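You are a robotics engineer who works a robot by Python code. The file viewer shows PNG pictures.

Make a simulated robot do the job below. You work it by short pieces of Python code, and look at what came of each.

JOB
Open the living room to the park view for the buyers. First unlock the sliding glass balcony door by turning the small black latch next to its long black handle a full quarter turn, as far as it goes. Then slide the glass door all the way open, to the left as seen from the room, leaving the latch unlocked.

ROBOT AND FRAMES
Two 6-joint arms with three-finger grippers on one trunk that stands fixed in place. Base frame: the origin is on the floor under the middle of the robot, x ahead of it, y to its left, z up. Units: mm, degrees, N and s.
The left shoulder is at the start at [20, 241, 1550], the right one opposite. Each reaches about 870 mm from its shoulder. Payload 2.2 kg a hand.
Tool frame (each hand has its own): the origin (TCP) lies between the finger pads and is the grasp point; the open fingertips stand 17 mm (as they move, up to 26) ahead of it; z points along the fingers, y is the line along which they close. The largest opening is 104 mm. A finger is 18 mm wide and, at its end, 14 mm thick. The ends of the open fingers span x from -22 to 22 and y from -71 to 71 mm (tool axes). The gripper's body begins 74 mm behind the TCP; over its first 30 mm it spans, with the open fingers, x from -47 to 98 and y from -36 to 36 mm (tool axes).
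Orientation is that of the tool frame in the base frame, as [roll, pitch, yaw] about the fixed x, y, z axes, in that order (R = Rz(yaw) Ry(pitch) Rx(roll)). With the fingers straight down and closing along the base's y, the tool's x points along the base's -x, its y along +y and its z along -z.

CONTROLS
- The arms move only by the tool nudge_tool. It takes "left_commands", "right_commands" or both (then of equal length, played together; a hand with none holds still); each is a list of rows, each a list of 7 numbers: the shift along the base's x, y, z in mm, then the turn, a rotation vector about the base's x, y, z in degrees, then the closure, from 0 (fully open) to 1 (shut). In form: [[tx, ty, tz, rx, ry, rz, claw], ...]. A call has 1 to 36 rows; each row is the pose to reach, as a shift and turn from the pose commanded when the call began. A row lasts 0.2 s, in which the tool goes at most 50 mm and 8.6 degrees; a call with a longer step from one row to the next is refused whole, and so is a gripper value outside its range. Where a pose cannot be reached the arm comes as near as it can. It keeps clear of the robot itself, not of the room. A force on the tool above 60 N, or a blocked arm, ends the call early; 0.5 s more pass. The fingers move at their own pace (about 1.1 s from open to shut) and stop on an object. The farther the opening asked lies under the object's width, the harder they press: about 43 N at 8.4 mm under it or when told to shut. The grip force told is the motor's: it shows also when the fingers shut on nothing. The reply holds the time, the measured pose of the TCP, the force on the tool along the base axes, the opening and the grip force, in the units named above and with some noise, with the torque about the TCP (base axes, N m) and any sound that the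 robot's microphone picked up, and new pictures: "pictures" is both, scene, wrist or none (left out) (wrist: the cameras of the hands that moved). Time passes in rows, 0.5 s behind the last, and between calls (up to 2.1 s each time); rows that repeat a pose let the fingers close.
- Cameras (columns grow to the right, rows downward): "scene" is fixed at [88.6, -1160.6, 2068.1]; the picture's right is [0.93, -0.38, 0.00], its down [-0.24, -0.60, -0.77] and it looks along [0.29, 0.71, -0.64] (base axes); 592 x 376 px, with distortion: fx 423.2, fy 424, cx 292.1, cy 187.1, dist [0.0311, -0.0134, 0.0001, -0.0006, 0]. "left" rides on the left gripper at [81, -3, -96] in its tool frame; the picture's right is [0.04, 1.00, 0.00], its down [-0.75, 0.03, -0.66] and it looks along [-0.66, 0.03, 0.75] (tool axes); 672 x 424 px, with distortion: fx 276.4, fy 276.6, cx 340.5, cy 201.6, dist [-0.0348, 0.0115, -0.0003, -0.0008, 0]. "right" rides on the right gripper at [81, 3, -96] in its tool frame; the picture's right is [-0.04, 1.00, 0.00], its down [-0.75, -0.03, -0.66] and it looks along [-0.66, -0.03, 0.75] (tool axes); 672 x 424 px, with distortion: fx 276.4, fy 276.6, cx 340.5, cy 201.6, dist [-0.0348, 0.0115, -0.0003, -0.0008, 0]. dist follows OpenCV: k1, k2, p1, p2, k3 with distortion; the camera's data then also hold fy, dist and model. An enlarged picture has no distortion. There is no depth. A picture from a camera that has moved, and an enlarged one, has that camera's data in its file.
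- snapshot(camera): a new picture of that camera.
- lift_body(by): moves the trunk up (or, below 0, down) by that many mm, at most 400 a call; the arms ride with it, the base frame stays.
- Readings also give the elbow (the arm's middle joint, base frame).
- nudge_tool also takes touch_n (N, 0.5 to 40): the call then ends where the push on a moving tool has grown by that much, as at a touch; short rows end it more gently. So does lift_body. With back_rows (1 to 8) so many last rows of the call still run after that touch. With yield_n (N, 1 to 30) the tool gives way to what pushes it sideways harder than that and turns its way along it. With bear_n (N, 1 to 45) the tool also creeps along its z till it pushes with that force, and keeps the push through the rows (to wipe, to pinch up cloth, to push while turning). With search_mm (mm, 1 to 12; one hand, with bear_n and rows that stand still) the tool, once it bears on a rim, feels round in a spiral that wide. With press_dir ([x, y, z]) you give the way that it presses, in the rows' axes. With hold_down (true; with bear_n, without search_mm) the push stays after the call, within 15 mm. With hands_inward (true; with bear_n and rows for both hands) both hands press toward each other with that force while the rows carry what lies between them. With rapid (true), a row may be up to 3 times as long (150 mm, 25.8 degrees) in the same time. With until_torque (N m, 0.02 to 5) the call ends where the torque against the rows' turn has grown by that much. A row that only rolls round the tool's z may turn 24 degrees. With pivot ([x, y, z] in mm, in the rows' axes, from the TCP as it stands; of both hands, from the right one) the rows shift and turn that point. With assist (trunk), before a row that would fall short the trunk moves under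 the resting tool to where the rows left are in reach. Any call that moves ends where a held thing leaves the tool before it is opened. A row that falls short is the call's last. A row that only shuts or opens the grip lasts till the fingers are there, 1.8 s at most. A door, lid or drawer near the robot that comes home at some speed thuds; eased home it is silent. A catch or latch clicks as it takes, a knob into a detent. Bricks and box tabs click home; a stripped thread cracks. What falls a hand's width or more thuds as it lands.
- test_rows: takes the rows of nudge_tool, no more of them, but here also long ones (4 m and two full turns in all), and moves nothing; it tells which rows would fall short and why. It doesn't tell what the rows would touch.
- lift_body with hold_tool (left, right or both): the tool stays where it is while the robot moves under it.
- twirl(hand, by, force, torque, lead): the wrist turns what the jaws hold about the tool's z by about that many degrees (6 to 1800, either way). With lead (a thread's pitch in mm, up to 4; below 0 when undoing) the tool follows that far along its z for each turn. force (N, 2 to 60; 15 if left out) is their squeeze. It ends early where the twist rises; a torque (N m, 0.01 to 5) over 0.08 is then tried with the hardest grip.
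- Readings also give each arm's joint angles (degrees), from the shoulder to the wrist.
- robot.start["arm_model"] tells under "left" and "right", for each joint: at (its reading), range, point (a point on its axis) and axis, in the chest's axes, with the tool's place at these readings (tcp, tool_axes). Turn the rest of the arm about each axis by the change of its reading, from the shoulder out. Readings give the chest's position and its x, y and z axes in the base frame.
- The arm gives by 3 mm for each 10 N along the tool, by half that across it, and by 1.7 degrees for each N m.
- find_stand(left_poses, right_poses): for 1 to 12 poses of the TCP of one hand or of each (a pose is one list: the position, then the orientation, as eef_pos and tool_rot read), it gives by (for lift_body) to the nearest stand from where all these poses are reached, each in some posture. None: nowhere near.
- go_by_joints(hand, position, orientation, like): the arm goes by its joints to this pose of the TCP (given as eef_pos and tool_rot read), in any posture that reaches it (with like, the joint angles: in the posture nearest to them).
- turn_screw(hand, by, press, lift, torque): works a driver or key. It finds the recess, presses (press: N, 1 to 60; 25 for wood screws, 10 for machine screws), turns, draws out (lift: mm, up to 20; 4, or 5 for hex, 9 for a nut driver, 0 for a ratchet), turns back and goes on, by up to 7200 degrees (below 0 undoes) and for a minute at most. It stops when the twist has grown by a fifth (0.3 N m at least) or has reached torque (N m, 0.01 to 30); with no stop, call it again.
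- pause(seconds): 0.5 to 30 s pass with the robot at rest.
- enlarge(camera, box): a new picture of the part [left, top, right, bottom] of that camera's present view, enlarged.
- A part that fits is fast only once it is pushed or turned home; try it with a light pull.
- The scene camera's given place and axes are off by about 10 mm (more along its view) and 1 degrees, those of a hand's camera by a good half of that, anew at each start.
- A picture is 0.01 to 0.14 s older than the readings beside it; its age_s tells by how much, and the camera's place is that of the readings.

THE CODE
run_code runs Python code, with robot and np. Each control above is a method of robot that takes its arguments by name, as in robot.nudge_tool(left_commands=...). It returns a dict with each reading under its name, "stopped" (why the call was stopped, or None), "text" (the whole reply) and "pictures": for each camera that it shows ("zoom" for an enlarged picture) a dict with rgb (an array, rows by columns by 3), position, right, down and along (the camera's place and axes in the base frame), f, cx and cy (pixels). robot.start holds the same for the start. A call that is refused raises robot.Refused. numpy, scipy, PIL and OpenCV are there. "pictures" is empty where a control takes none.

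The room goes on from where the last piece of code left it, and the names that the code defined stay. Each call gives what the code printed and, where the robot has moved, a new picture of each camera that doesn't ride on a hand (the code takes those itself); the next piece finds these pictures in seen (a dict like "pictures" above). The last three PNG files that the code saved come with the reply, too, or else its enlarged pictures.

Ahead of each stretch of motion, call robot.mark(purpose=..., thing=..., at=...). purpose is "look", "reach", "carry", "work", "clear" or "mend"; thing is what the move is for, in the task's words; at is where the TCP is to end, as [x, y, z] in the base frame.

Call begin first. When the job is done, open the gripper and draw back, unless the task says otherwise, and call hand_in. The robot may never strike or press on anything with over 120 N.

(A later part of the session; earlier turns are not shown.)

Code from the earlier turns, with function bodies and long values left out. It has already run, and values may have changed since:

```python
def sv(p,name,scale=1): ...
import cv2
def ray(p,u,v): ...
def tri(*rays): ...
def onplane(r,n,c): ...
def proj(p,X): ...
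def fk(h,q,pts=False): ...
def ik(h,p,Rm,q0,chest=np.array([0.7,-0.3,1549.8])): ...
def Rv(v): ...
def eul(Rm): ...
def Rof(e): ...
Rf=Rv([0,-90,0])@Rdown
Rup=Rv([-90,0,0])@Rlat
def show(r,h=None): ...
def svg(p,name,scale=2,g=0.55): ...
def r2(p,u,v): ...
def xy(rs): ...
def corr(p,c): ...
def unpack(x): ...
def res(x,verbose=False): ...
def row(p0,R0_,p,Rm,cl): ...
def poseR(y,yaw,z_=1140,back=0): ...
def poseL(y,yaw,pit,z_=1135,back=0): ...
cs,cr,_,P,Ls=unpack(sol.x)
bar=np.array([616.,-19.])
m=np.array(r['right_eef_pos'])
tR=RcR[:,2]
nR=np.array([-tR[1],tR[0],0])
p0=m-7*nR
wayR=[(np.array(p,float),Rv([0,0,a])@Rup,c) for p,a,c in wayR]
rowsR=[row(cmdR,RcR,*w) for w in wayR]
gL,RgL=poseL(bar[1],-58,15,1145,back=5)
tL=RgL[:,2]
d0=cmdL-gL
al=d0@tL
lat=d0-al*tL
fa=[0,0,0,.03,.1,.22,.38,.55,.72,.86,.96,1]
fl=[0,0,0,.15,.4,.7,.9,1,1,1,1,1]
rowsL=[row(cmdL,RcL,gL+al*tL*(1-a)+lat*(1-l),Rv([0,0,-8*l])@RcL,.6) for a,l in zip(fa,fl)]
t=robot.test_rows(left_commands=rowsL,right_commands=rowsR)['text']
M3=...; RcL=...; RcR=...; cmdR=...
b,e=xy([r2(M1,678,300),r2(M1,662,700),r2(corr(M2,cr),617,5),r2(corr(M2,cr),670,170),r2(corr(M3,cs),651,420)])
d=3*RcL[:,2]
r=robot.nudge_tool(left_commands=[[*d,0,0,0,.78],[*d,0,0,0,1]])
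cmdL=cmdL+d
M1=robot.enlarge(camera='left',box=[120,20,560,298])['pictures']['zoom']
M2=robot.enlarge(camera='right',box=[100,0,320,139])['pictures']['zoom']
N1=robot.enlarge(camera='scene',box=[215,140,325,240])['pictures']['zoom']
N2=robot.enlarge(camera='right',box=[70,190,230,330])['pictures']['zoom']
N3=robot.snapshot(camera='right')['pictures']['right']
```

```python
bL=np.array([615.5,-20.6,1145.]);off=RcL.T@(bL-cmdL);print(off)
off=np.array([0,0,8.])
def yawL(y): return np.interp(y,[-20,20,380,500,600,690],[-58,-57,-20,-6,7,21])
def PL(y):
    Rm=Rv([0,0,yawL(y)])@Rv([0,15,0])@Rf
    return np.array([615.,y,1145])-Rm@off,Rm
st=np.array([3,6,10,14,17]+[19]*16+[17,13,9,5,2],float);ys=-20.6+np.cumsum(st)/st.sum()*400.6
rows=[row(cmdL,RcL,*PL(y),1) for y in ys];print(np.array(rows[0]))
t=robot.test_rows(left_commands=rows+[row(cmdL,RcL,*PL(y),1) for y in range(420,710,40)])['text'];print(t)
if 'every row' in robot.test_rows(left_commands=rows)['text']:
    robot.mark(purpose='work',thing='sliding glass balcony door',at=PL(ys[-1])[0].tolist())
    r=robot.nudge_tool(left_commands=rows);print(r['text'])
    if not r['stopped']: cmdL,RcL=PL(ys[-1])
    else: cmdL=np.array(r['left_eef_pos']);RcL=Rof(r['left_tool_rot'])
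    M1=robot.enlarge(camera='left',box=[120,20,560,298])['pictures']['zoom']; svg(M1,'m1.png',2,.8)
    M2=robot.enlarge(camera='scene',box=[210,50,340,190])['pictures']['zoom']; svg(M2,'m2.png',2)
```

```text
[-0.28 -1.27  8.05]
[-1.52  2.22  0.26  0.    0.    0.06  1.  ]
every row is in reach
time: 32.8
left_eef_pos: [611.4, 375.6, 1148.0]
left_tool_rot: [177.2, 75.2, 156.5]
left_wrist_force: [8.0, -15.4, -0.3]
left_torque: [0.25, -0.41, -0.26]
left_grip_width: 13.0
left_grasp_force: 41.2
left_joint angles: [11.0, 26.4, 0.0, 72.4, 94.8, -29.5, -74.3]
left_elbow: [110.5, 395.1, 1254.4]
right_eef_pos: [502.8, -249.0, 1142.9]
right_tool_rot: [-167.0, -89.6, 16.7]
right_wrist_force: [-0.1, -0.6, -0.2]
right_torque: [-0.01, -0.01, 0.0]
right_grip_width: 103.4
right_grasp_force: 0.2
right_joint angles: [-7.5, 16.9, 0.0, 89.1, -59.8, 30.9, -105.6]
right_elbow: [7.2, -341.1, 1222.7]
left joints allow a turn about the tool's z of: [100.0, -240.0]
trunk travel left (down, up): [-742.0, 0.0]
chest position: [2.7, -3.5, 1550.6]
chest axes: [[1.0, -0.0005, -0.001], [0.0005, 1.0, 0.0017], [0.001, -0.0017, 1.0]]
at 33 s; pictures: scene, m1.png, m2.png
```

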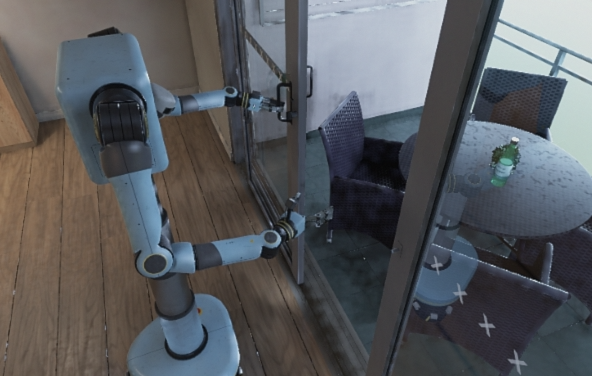

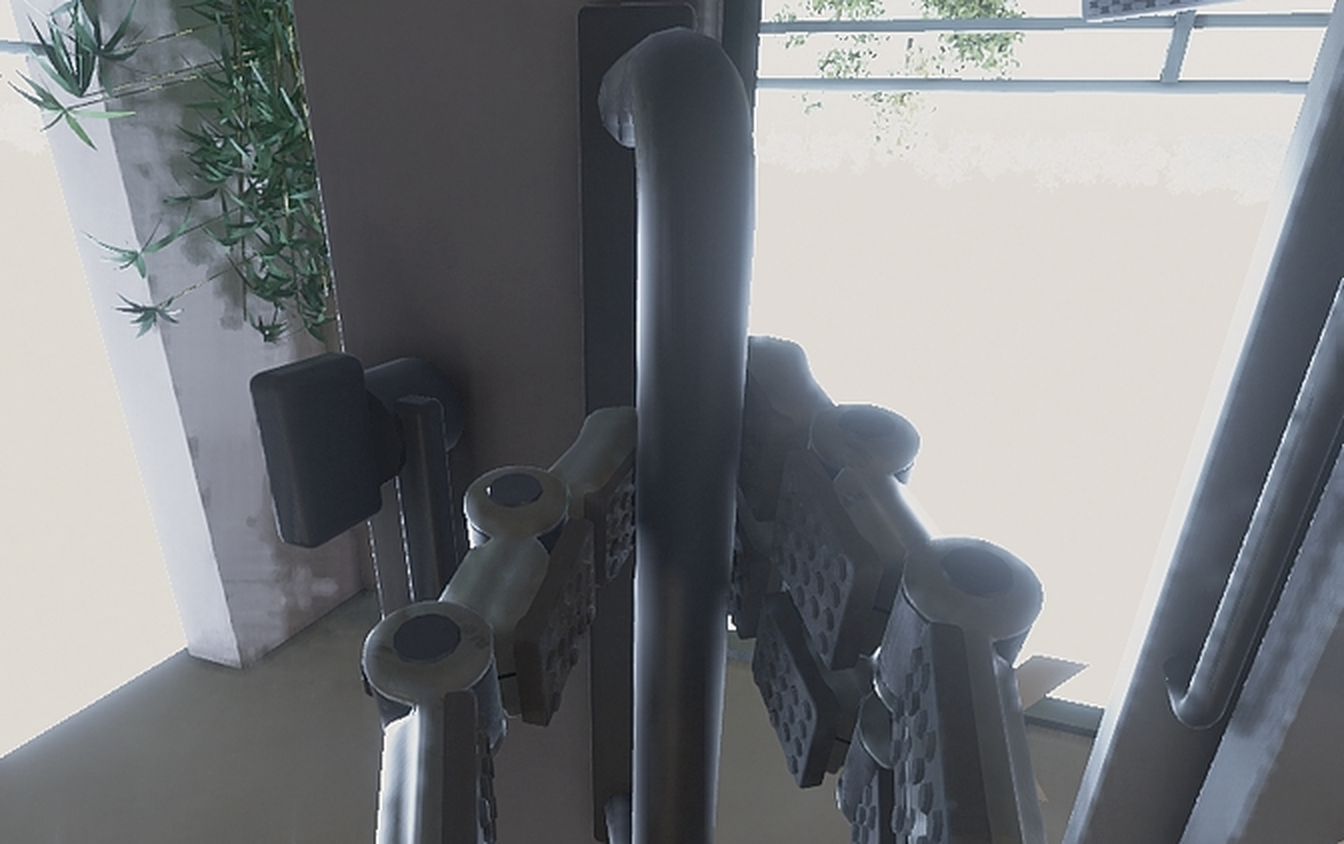

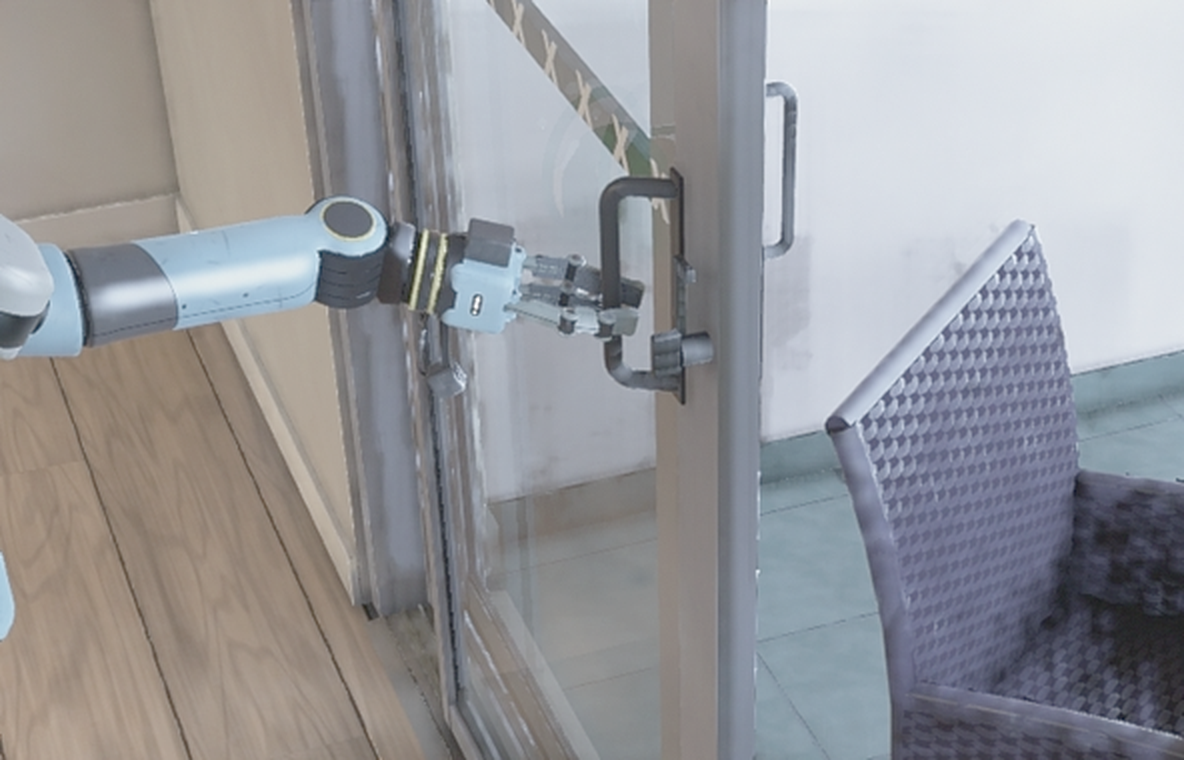

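```python
off=np.array([0,0,6.])
ys=np.r_[384,np.arange(390,701,10)]
rows=[row(cmdL,RcL,*PL(y),1) for y in ys]
t=robot.test_rows(left_commands=rows)['text'];print(t)
robot.mark(purpose='work',thing='sliding glass balcony door',at=PL(675)[0].tolist())
r=robot.nudge_tool(left_commands=rows,touch_n=20);print(r['text'])
if not r['stopped']: cmdL,RcL=PL(ys[-1])
else: cmdL=np.array(r['left_eef_pos']);RcL=Rof(r['left_tool_rot'])
M1=robot.enlarge(camera='left',box=[0,0,672,424])['pictures']['zoom']; svg(M1,'m1.png',2,.8)
M2=robot.enlarge(camera='scene',box=[210,50,340,190])['pictures']['zoom']; svg(M2,'m2.png',2)
M3=robot.enlarge(camera='right',box=[0,30,300,330])['pictures']['zoom']; svg(M3,'m3.png',2)
```

```text
every row is in reach
time: 42.3
left_eef_pos: [614.3, 578.6, 1147.7]
left_tool_rot: [178.0, 75.2, -176.8]
left_wrist_force: [2.1, -8.3, 2.5]
left_torque: [0.32, 0.06, -0.05]
left_grip_width: 12.8
left_grasp_force: 40.2
left_joint angles: [16.9, 35.4, 0.0, 54.8, 113.4, -14.6, -82.7]
left_elbow: [129.7, 442.0, 1289.0]
right_eef_pos: [501.6, -248.6, 1143.2]
right_tool_rot: [-168.2, -89.7, 18.0]
right_wrist_force: [0.9, -0.2, -0.1]
right_torque: [-0.01, 0.04, 0.05]
right_grip_width: 103.4
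right_grasp_force: 0.0
right_joint angles: [-7.6, 17.1, 0.0, 89.1, -59.4, 30.9, -105.8]
right_elbow: [6.9, -343.9, 1219.9]
left joints allow a turn about the tool's z of: [90.0, -250.0]
trunk travel left (down, up): [-742.0, 0.0]
chest position: [1.5, -2.4, 1549.7]
chest axes: [[1.0, 0.0017, -0.0002], [-0.0017, 1.0, 0.0021], [0.0002, -0.0021, 1.0]]
stopped in row 24 (left hand): the force on the tool changed by as much as was asked; the commanded pose now lies on the row's line, as far along as the tool got
at 42 s; pictures: scene, m1.png, m2.png, m3.png
```

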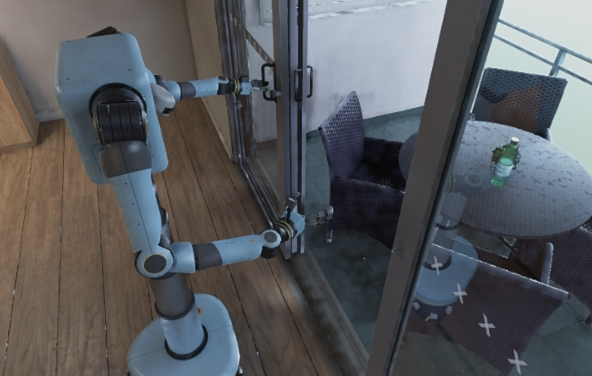

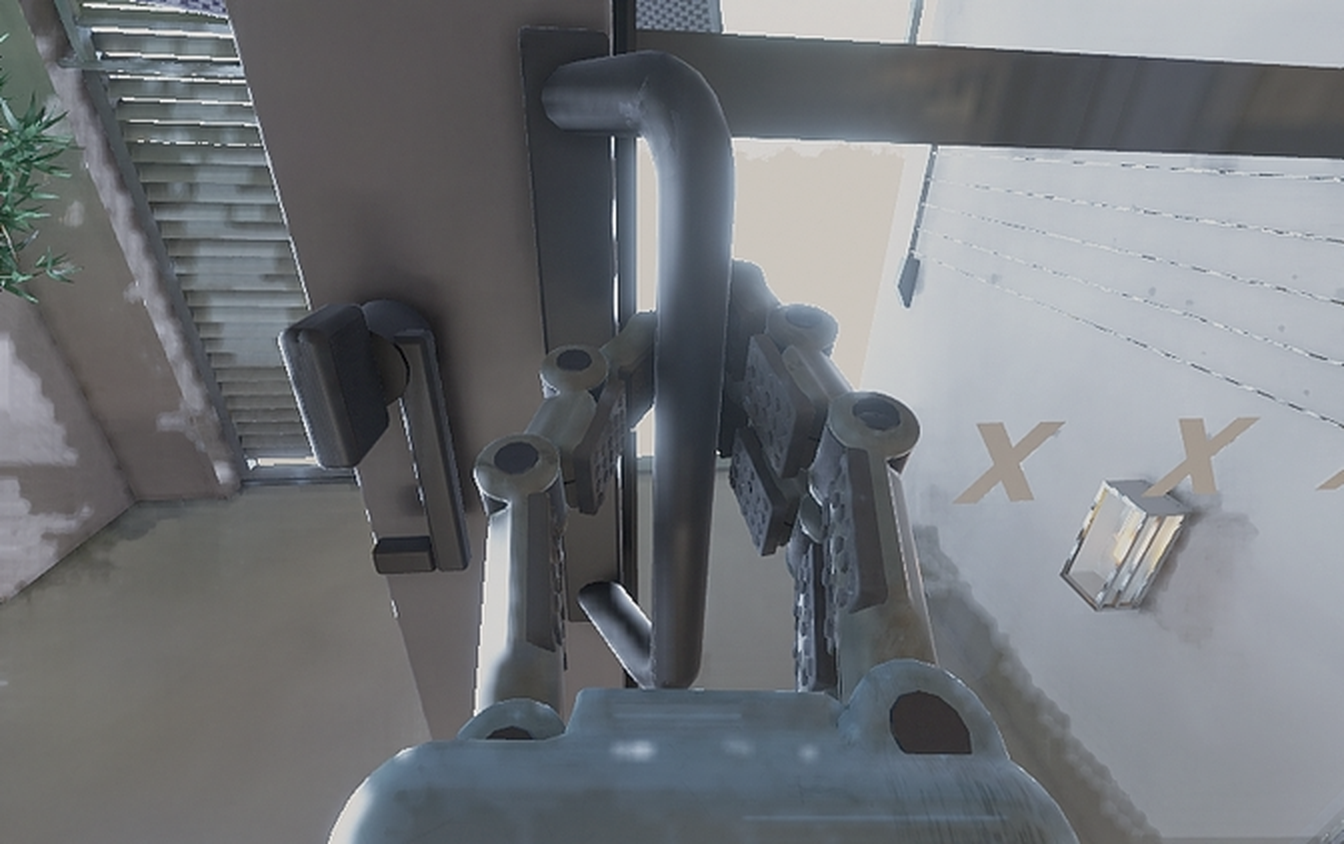

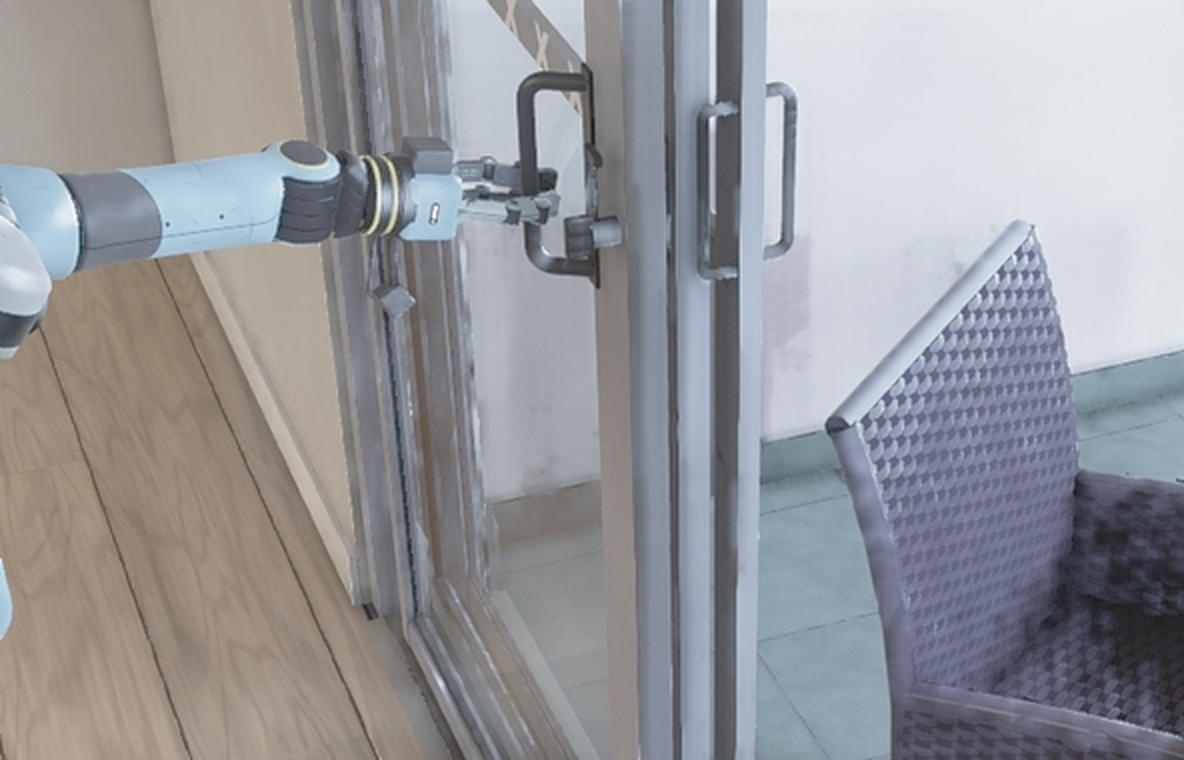

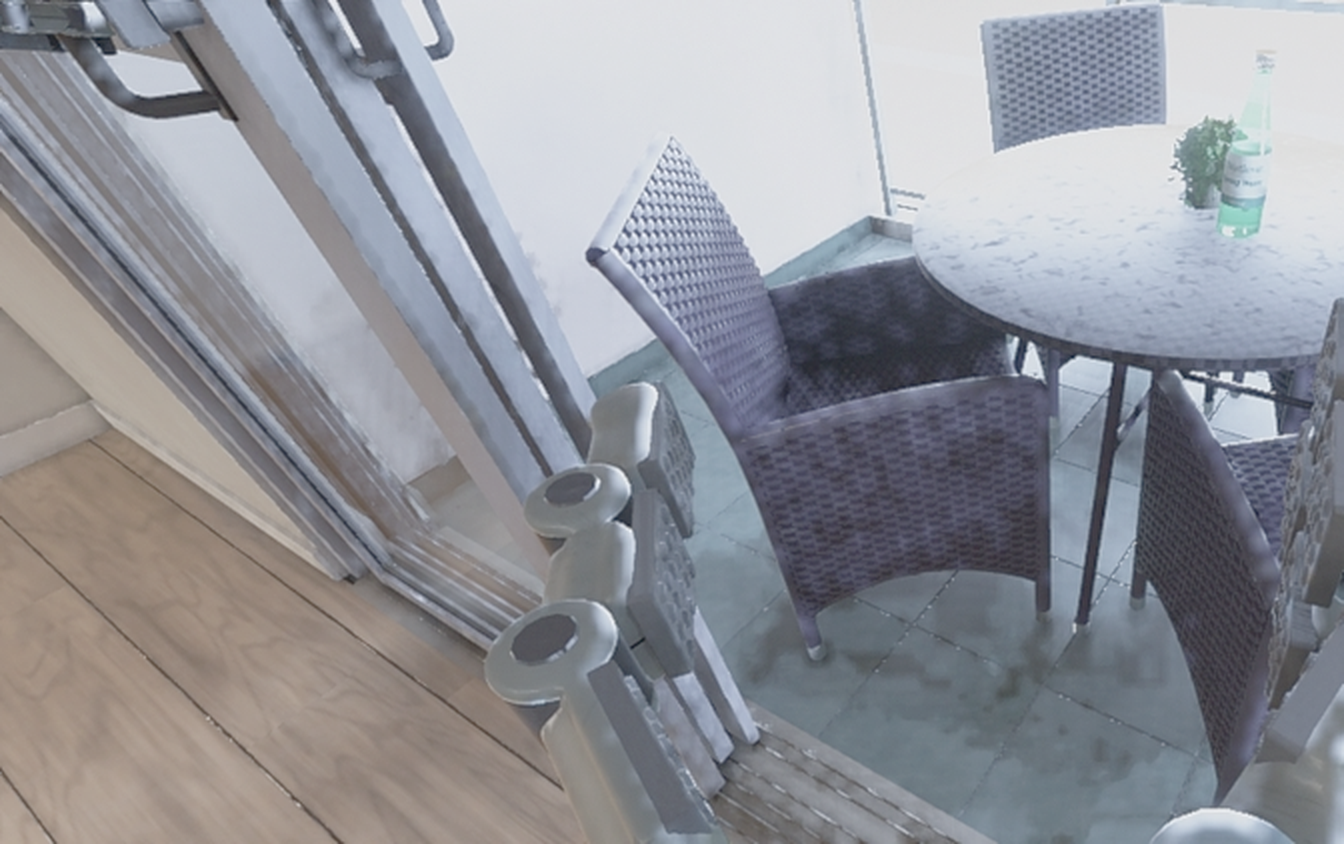

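```python
O1=robot.enlarge(camera='scene',box=[215,135,285,190])['pictures']['zoom']; svg(O1,'o1.png',2)
O2=robot.enlarge(camera='right',box=[80,205,150,260])['pictures']['zoom']; svg(O2,'o2.png',2)
O3=robot.enlarge(camera='right',box=[190,260,290,330])['pictures']['zoom']; svg(O3,'o3.png',2)
for nm,uv in [('door',(716,795)),('fixed',(728,760)),('screen',(754,743))]: print(nm,onplane(r2(corr(M3,cr),*uv),[0,0,1],25))
print('far corner',onplane(r2(corr(M2,cs),405,638),[1,0,0],661),onplane(r2(corr(M2,cs),405,638),[0,0,1],27))
print('jamb',[onplane(r2(corr(N1,cs),*uv),[0,0,1],z_) for uv in [(335,181),(402,163)] for z_ in (0,25)])
```

```text
door [672.64 457.16  25.  ]
fixed [727.49 485.57  25.  ]
screen [772.67 468.78  25.  ]
far corner [ 661.   1470.93   26.69] [ 660.91 1470.53   27.  ]
jamb [array([ 649.08, 1568.58,    0.  ]), array([ 642.26, 1535.59,   25.  ]), array([ 724.55, 1572.42,    0.  ]), array([ 716.82, 1539.39,   25.  ])]
at 42 s; pictures: o1.png, o2.png, o3.png
```

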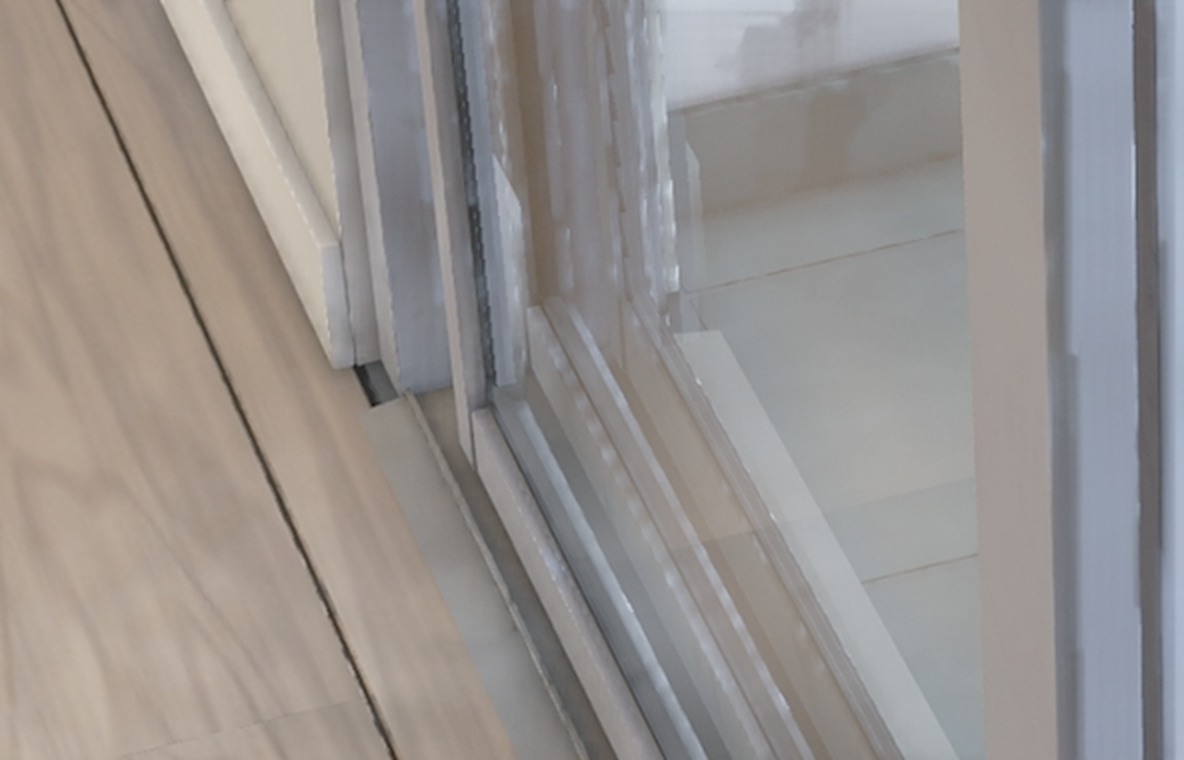

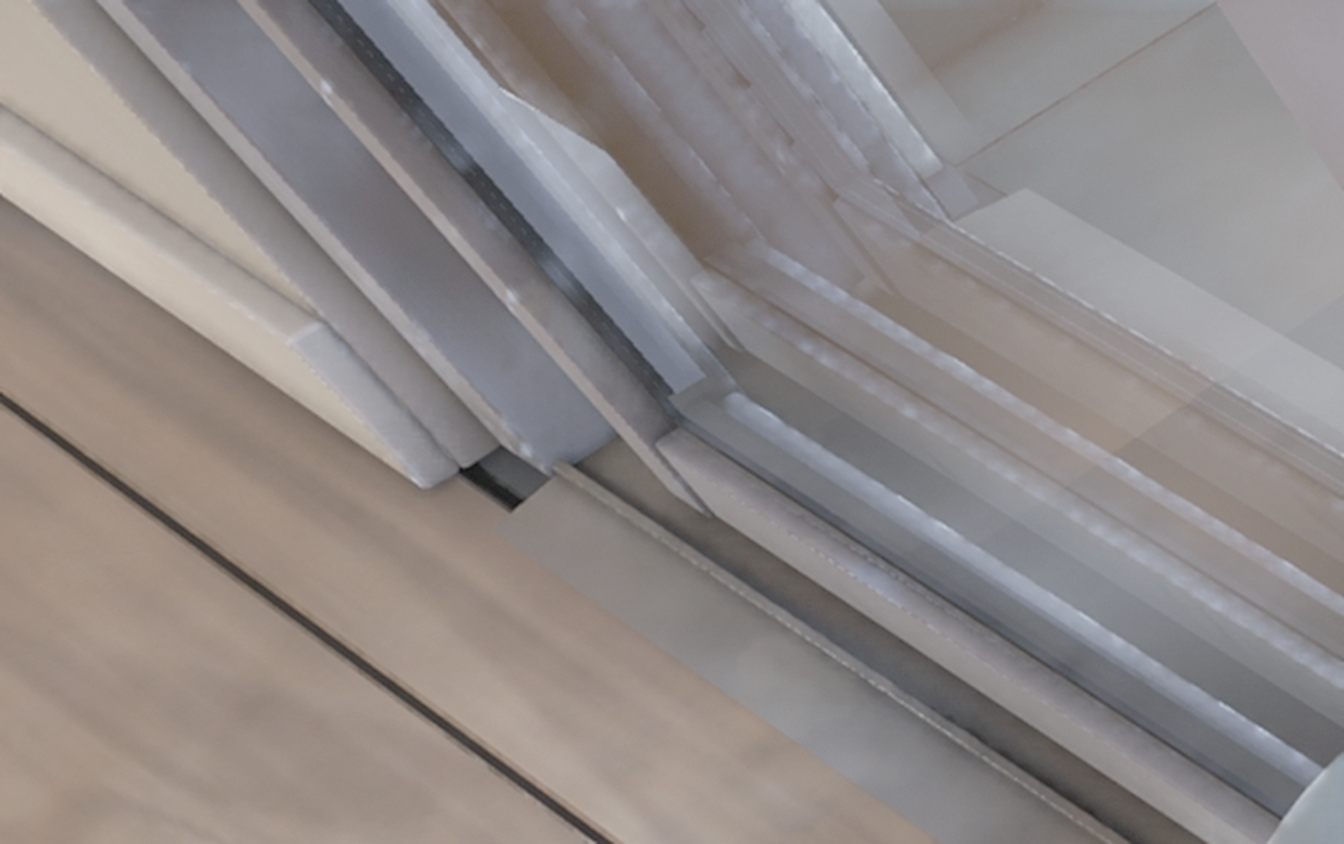

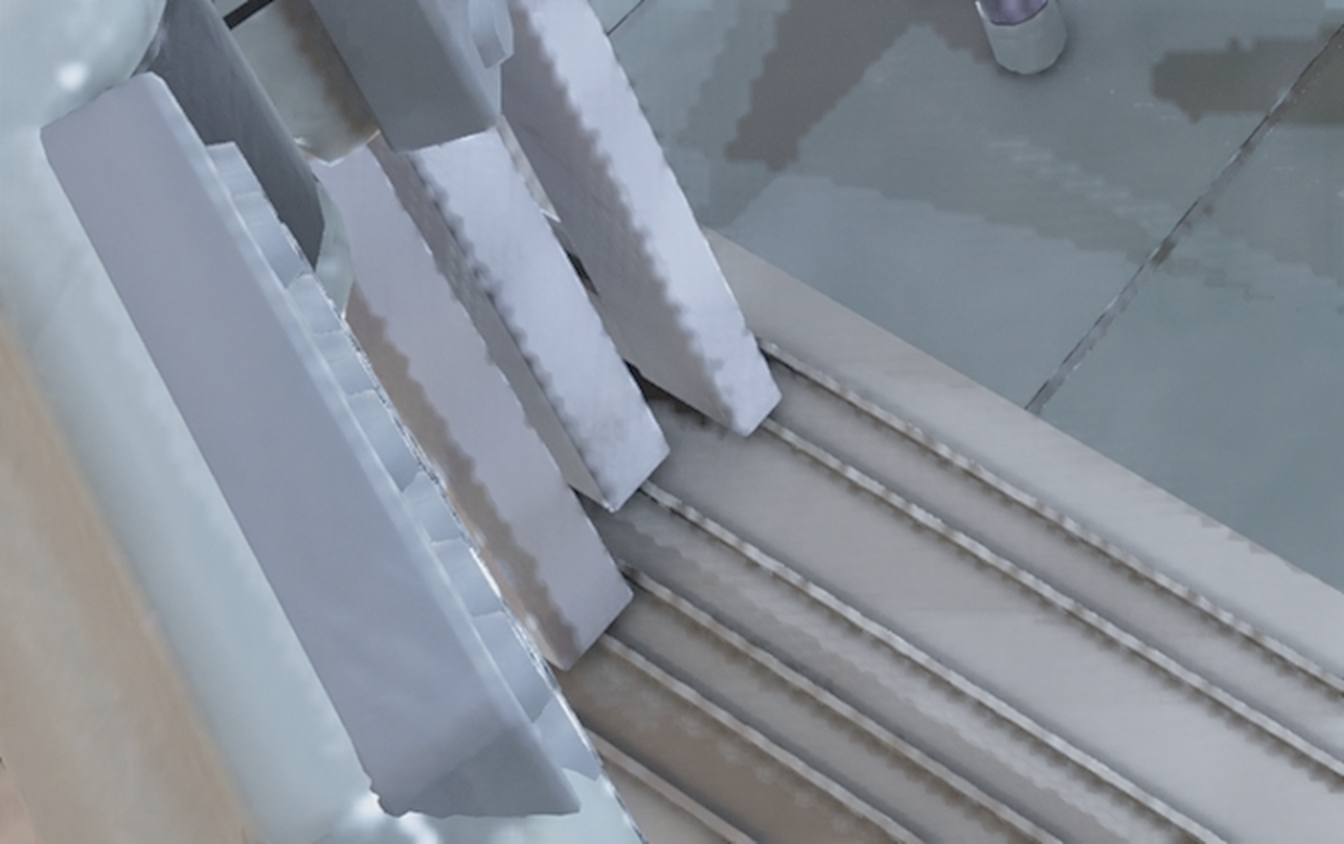

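```python
robot.mark(purpose='work',thing='sliding glass balcony door',at=(cmdL+[0,5,0]).tolist())
r=robot.nudge_tool(left_commands=[[0,y,0,0,0,0,1] for y in [4,8,12,15,18]],touch_n=36);show(r,'left')
O4=robot.enlarge(camera='scene',box=[210,50,340,190])['pictures']['zoom']; svg(O4,'o4.png',2)
g=lambda p:cv2.cvtColor(np.asarray(p['rgb']).astype(np.uint8),cv2.COLOR_RGB2GRAY).astype(np.float32)
print(cv2.phaseCorrelate(g(M2)[20:75,250:320],g(O4)[20:75,250:320]),proj(corr(O4,cs),[616,588,1250])-proj(corr(O4,cs),[616,578,1250]))
```

```text
stopped None
time 43.7
left_eef_pos [622.2, 579.8, 1146.5]
left_tool_rot [-177.1, 75.7, -172.4]
left_wrist_force [16.1, -37.2, 0.3]
left_torque [-0.12, -0.06, 0.22]
left_grip_width 7.4
left_grasp_force 37.2
left_joint angles [19.0, 35.5, 0.0, 50.9, 120.0, -16.9, -88.8]
left_elbow [144.7, 442.1, 1296.7]
left joints allow a turn about the tool's z of [80.0, -260.0]
trunk travel left (down, up) [-742.0, 0.0]
chest position [4.4, -5.8, 1549.9]
((-0.015335858587896212, 0.005891749392915813), 1.0001526828165408) [-1.9  -2.38]
at 44 s; pictures: scene, o4.png
```

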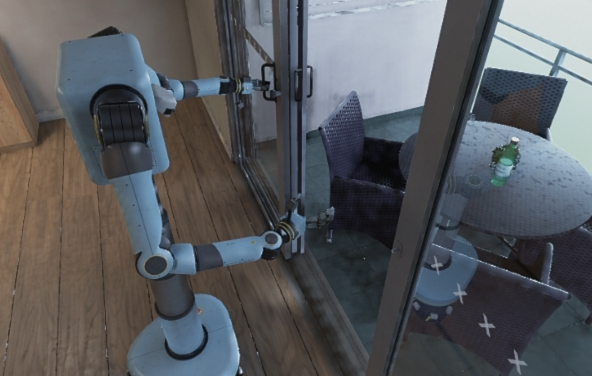

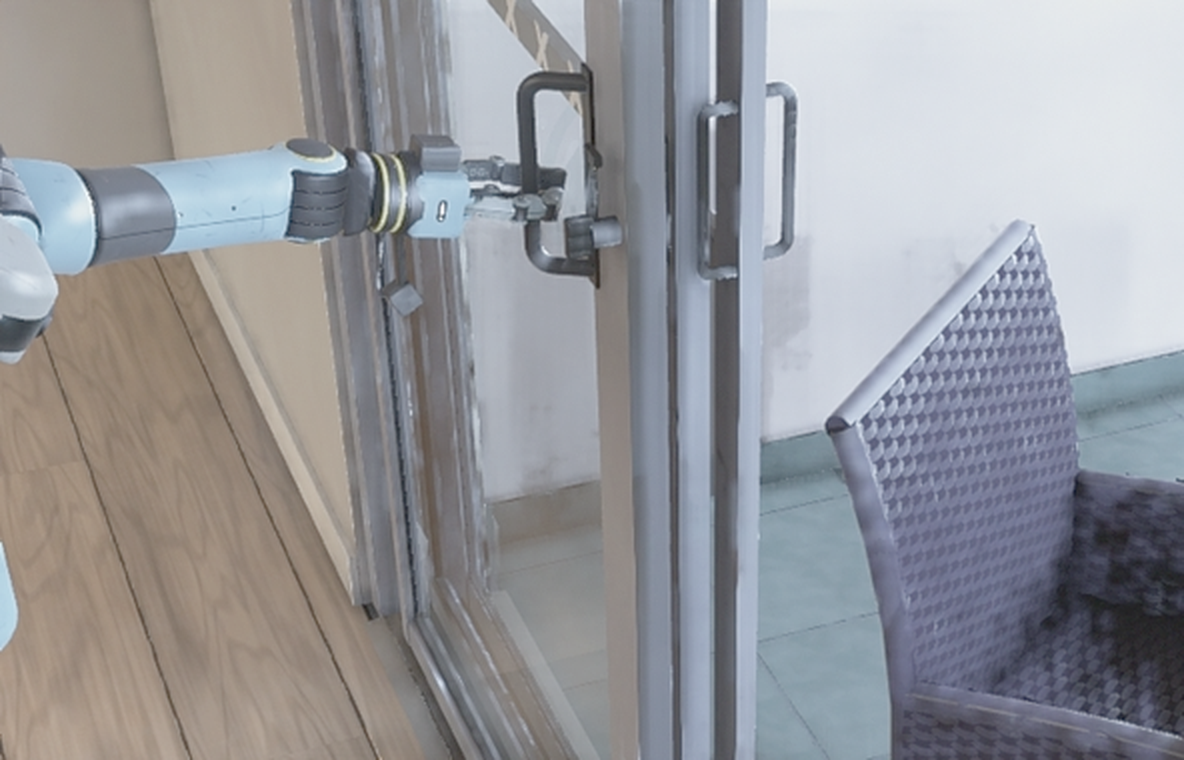

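```python
rows=[[0,-10,0,0,0,0,1],[0,-19,0,0,0,0,.8],[-2,-21,0,0,0,0,.56],[-10,-22,2,0,0,0,.56],[-30,-23,6,0,0,0,.56],[-58,-26,12,0,0,0,.4],[-86,-32,18,0,0,0,.2],[-106,-38,22,0,0,0,0],[-114,-41,24,0,0,0,0]]
t=robot.test_rows(left_commands=rows)['text'];print(t)
if 'every row' in t:
    robot.mark(purpose='clear',thing='long black handle',at=[497,560,1171])
    r=robot.nudge_tool(left_commands=rows);print(r['text'])
    O5=robot.enlarge(camera='scene',box=[210,50,340,190])['pictures']['zoom']; svg(O5,'o5.png',2)
    print(cv2.phaseCorrelate(g(M2)[20:70,255:320],g(O5)[20:70,255:320]))
    O6=robot.enlarge(camera='left',box=[0,0,672,424])['pictures']['zoom']; svg(O6,'o6.png',2,.7)
```

```text
every row is in reach
time: 46.3
left_eef_pos: [517.7, 564.8, 1164.9]
left_tool_rot: [-178.6, 75.6, -173.5]
left_wrist_force: [1.0, 0.0, 0.6]
left_torque: [0.0, -0.05, 0.05]
left_grip_width: 104.4
left_grasp_force: 0.1
left_joint angles: [-9.3, 47.5, 0.0, 82.7, 100.9, -0.6, -52.1]
left_elbow: [13.6, 491.6, 1318.3]
left hand out of reach, approached as far as the arm can: row 8 (row 8: the arm can't take that pose from this posture; short by 8.0 mm and 0.0 degrees)
right_eef_pos: [501.4, -246.3, 1143.8]
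right_tool_rot: [174.1, -89.6, 35.7]
right_wrist_force: [0.0, 0.0, -0.2]
right_torque: [0.02, 0.03, -0.01]
right_grip_width: 103.4
right_grasp_force: 0.0
right_joint angles: [-7.5, 17.0, 0.0, 89.2, -59.6, 30.9, -105.7]
right_elbow: [6.9, -343.9, 1219.9]
left joints allow a turn about the tool's z of: [240.0, -280.0]
trunk travel left (down, up): [-742.0, 0.0]
chest position: [0.8, -0.3, 1549.3]
chest axes: [[1.0, 0.0, 0.0004], [0.0, 1.0, -0.0001], [-0.0004, 0.0001, 1.0]]
((0.009851449708683901, 0.0034820832754860476), 1.0042238267262777)
at 46 s; pictures: scene, o5.png, o6.png
```

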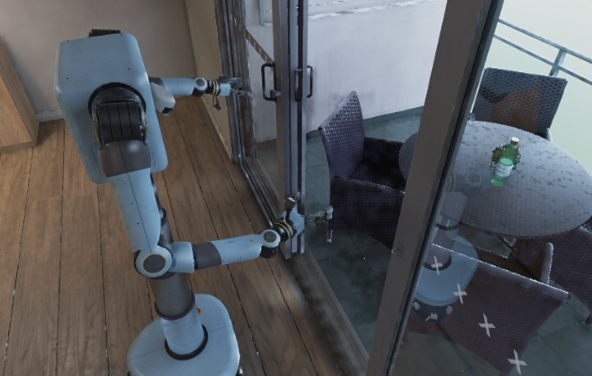

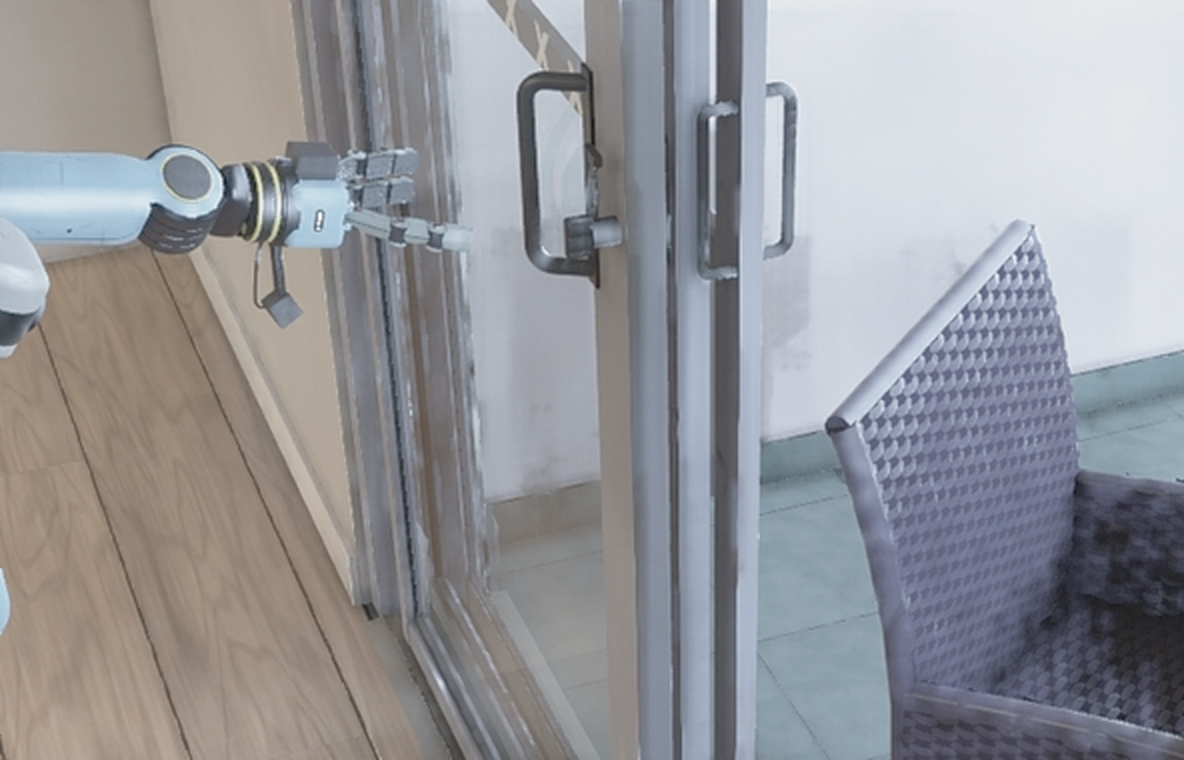

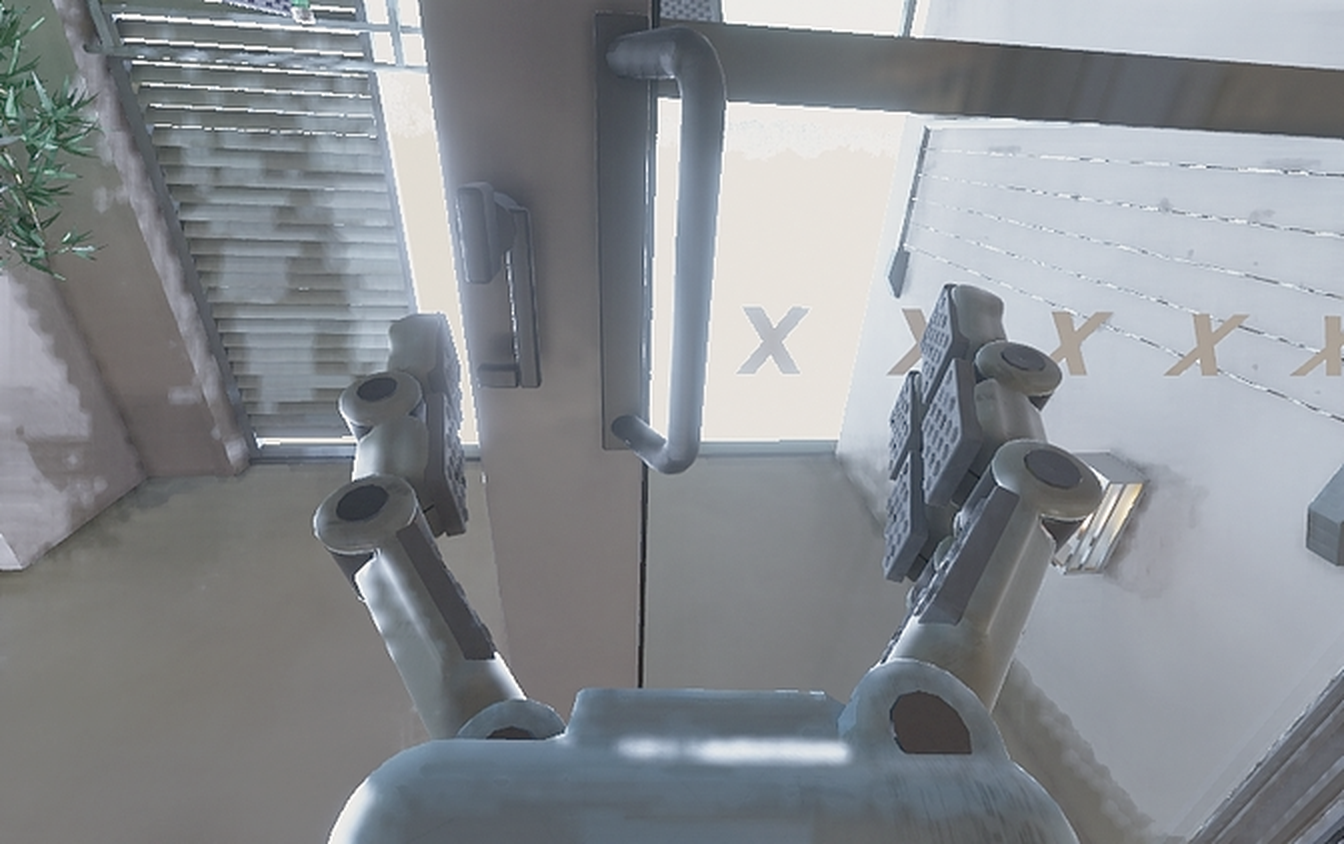

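Request:
hand_in()

```text
Handed in.
```

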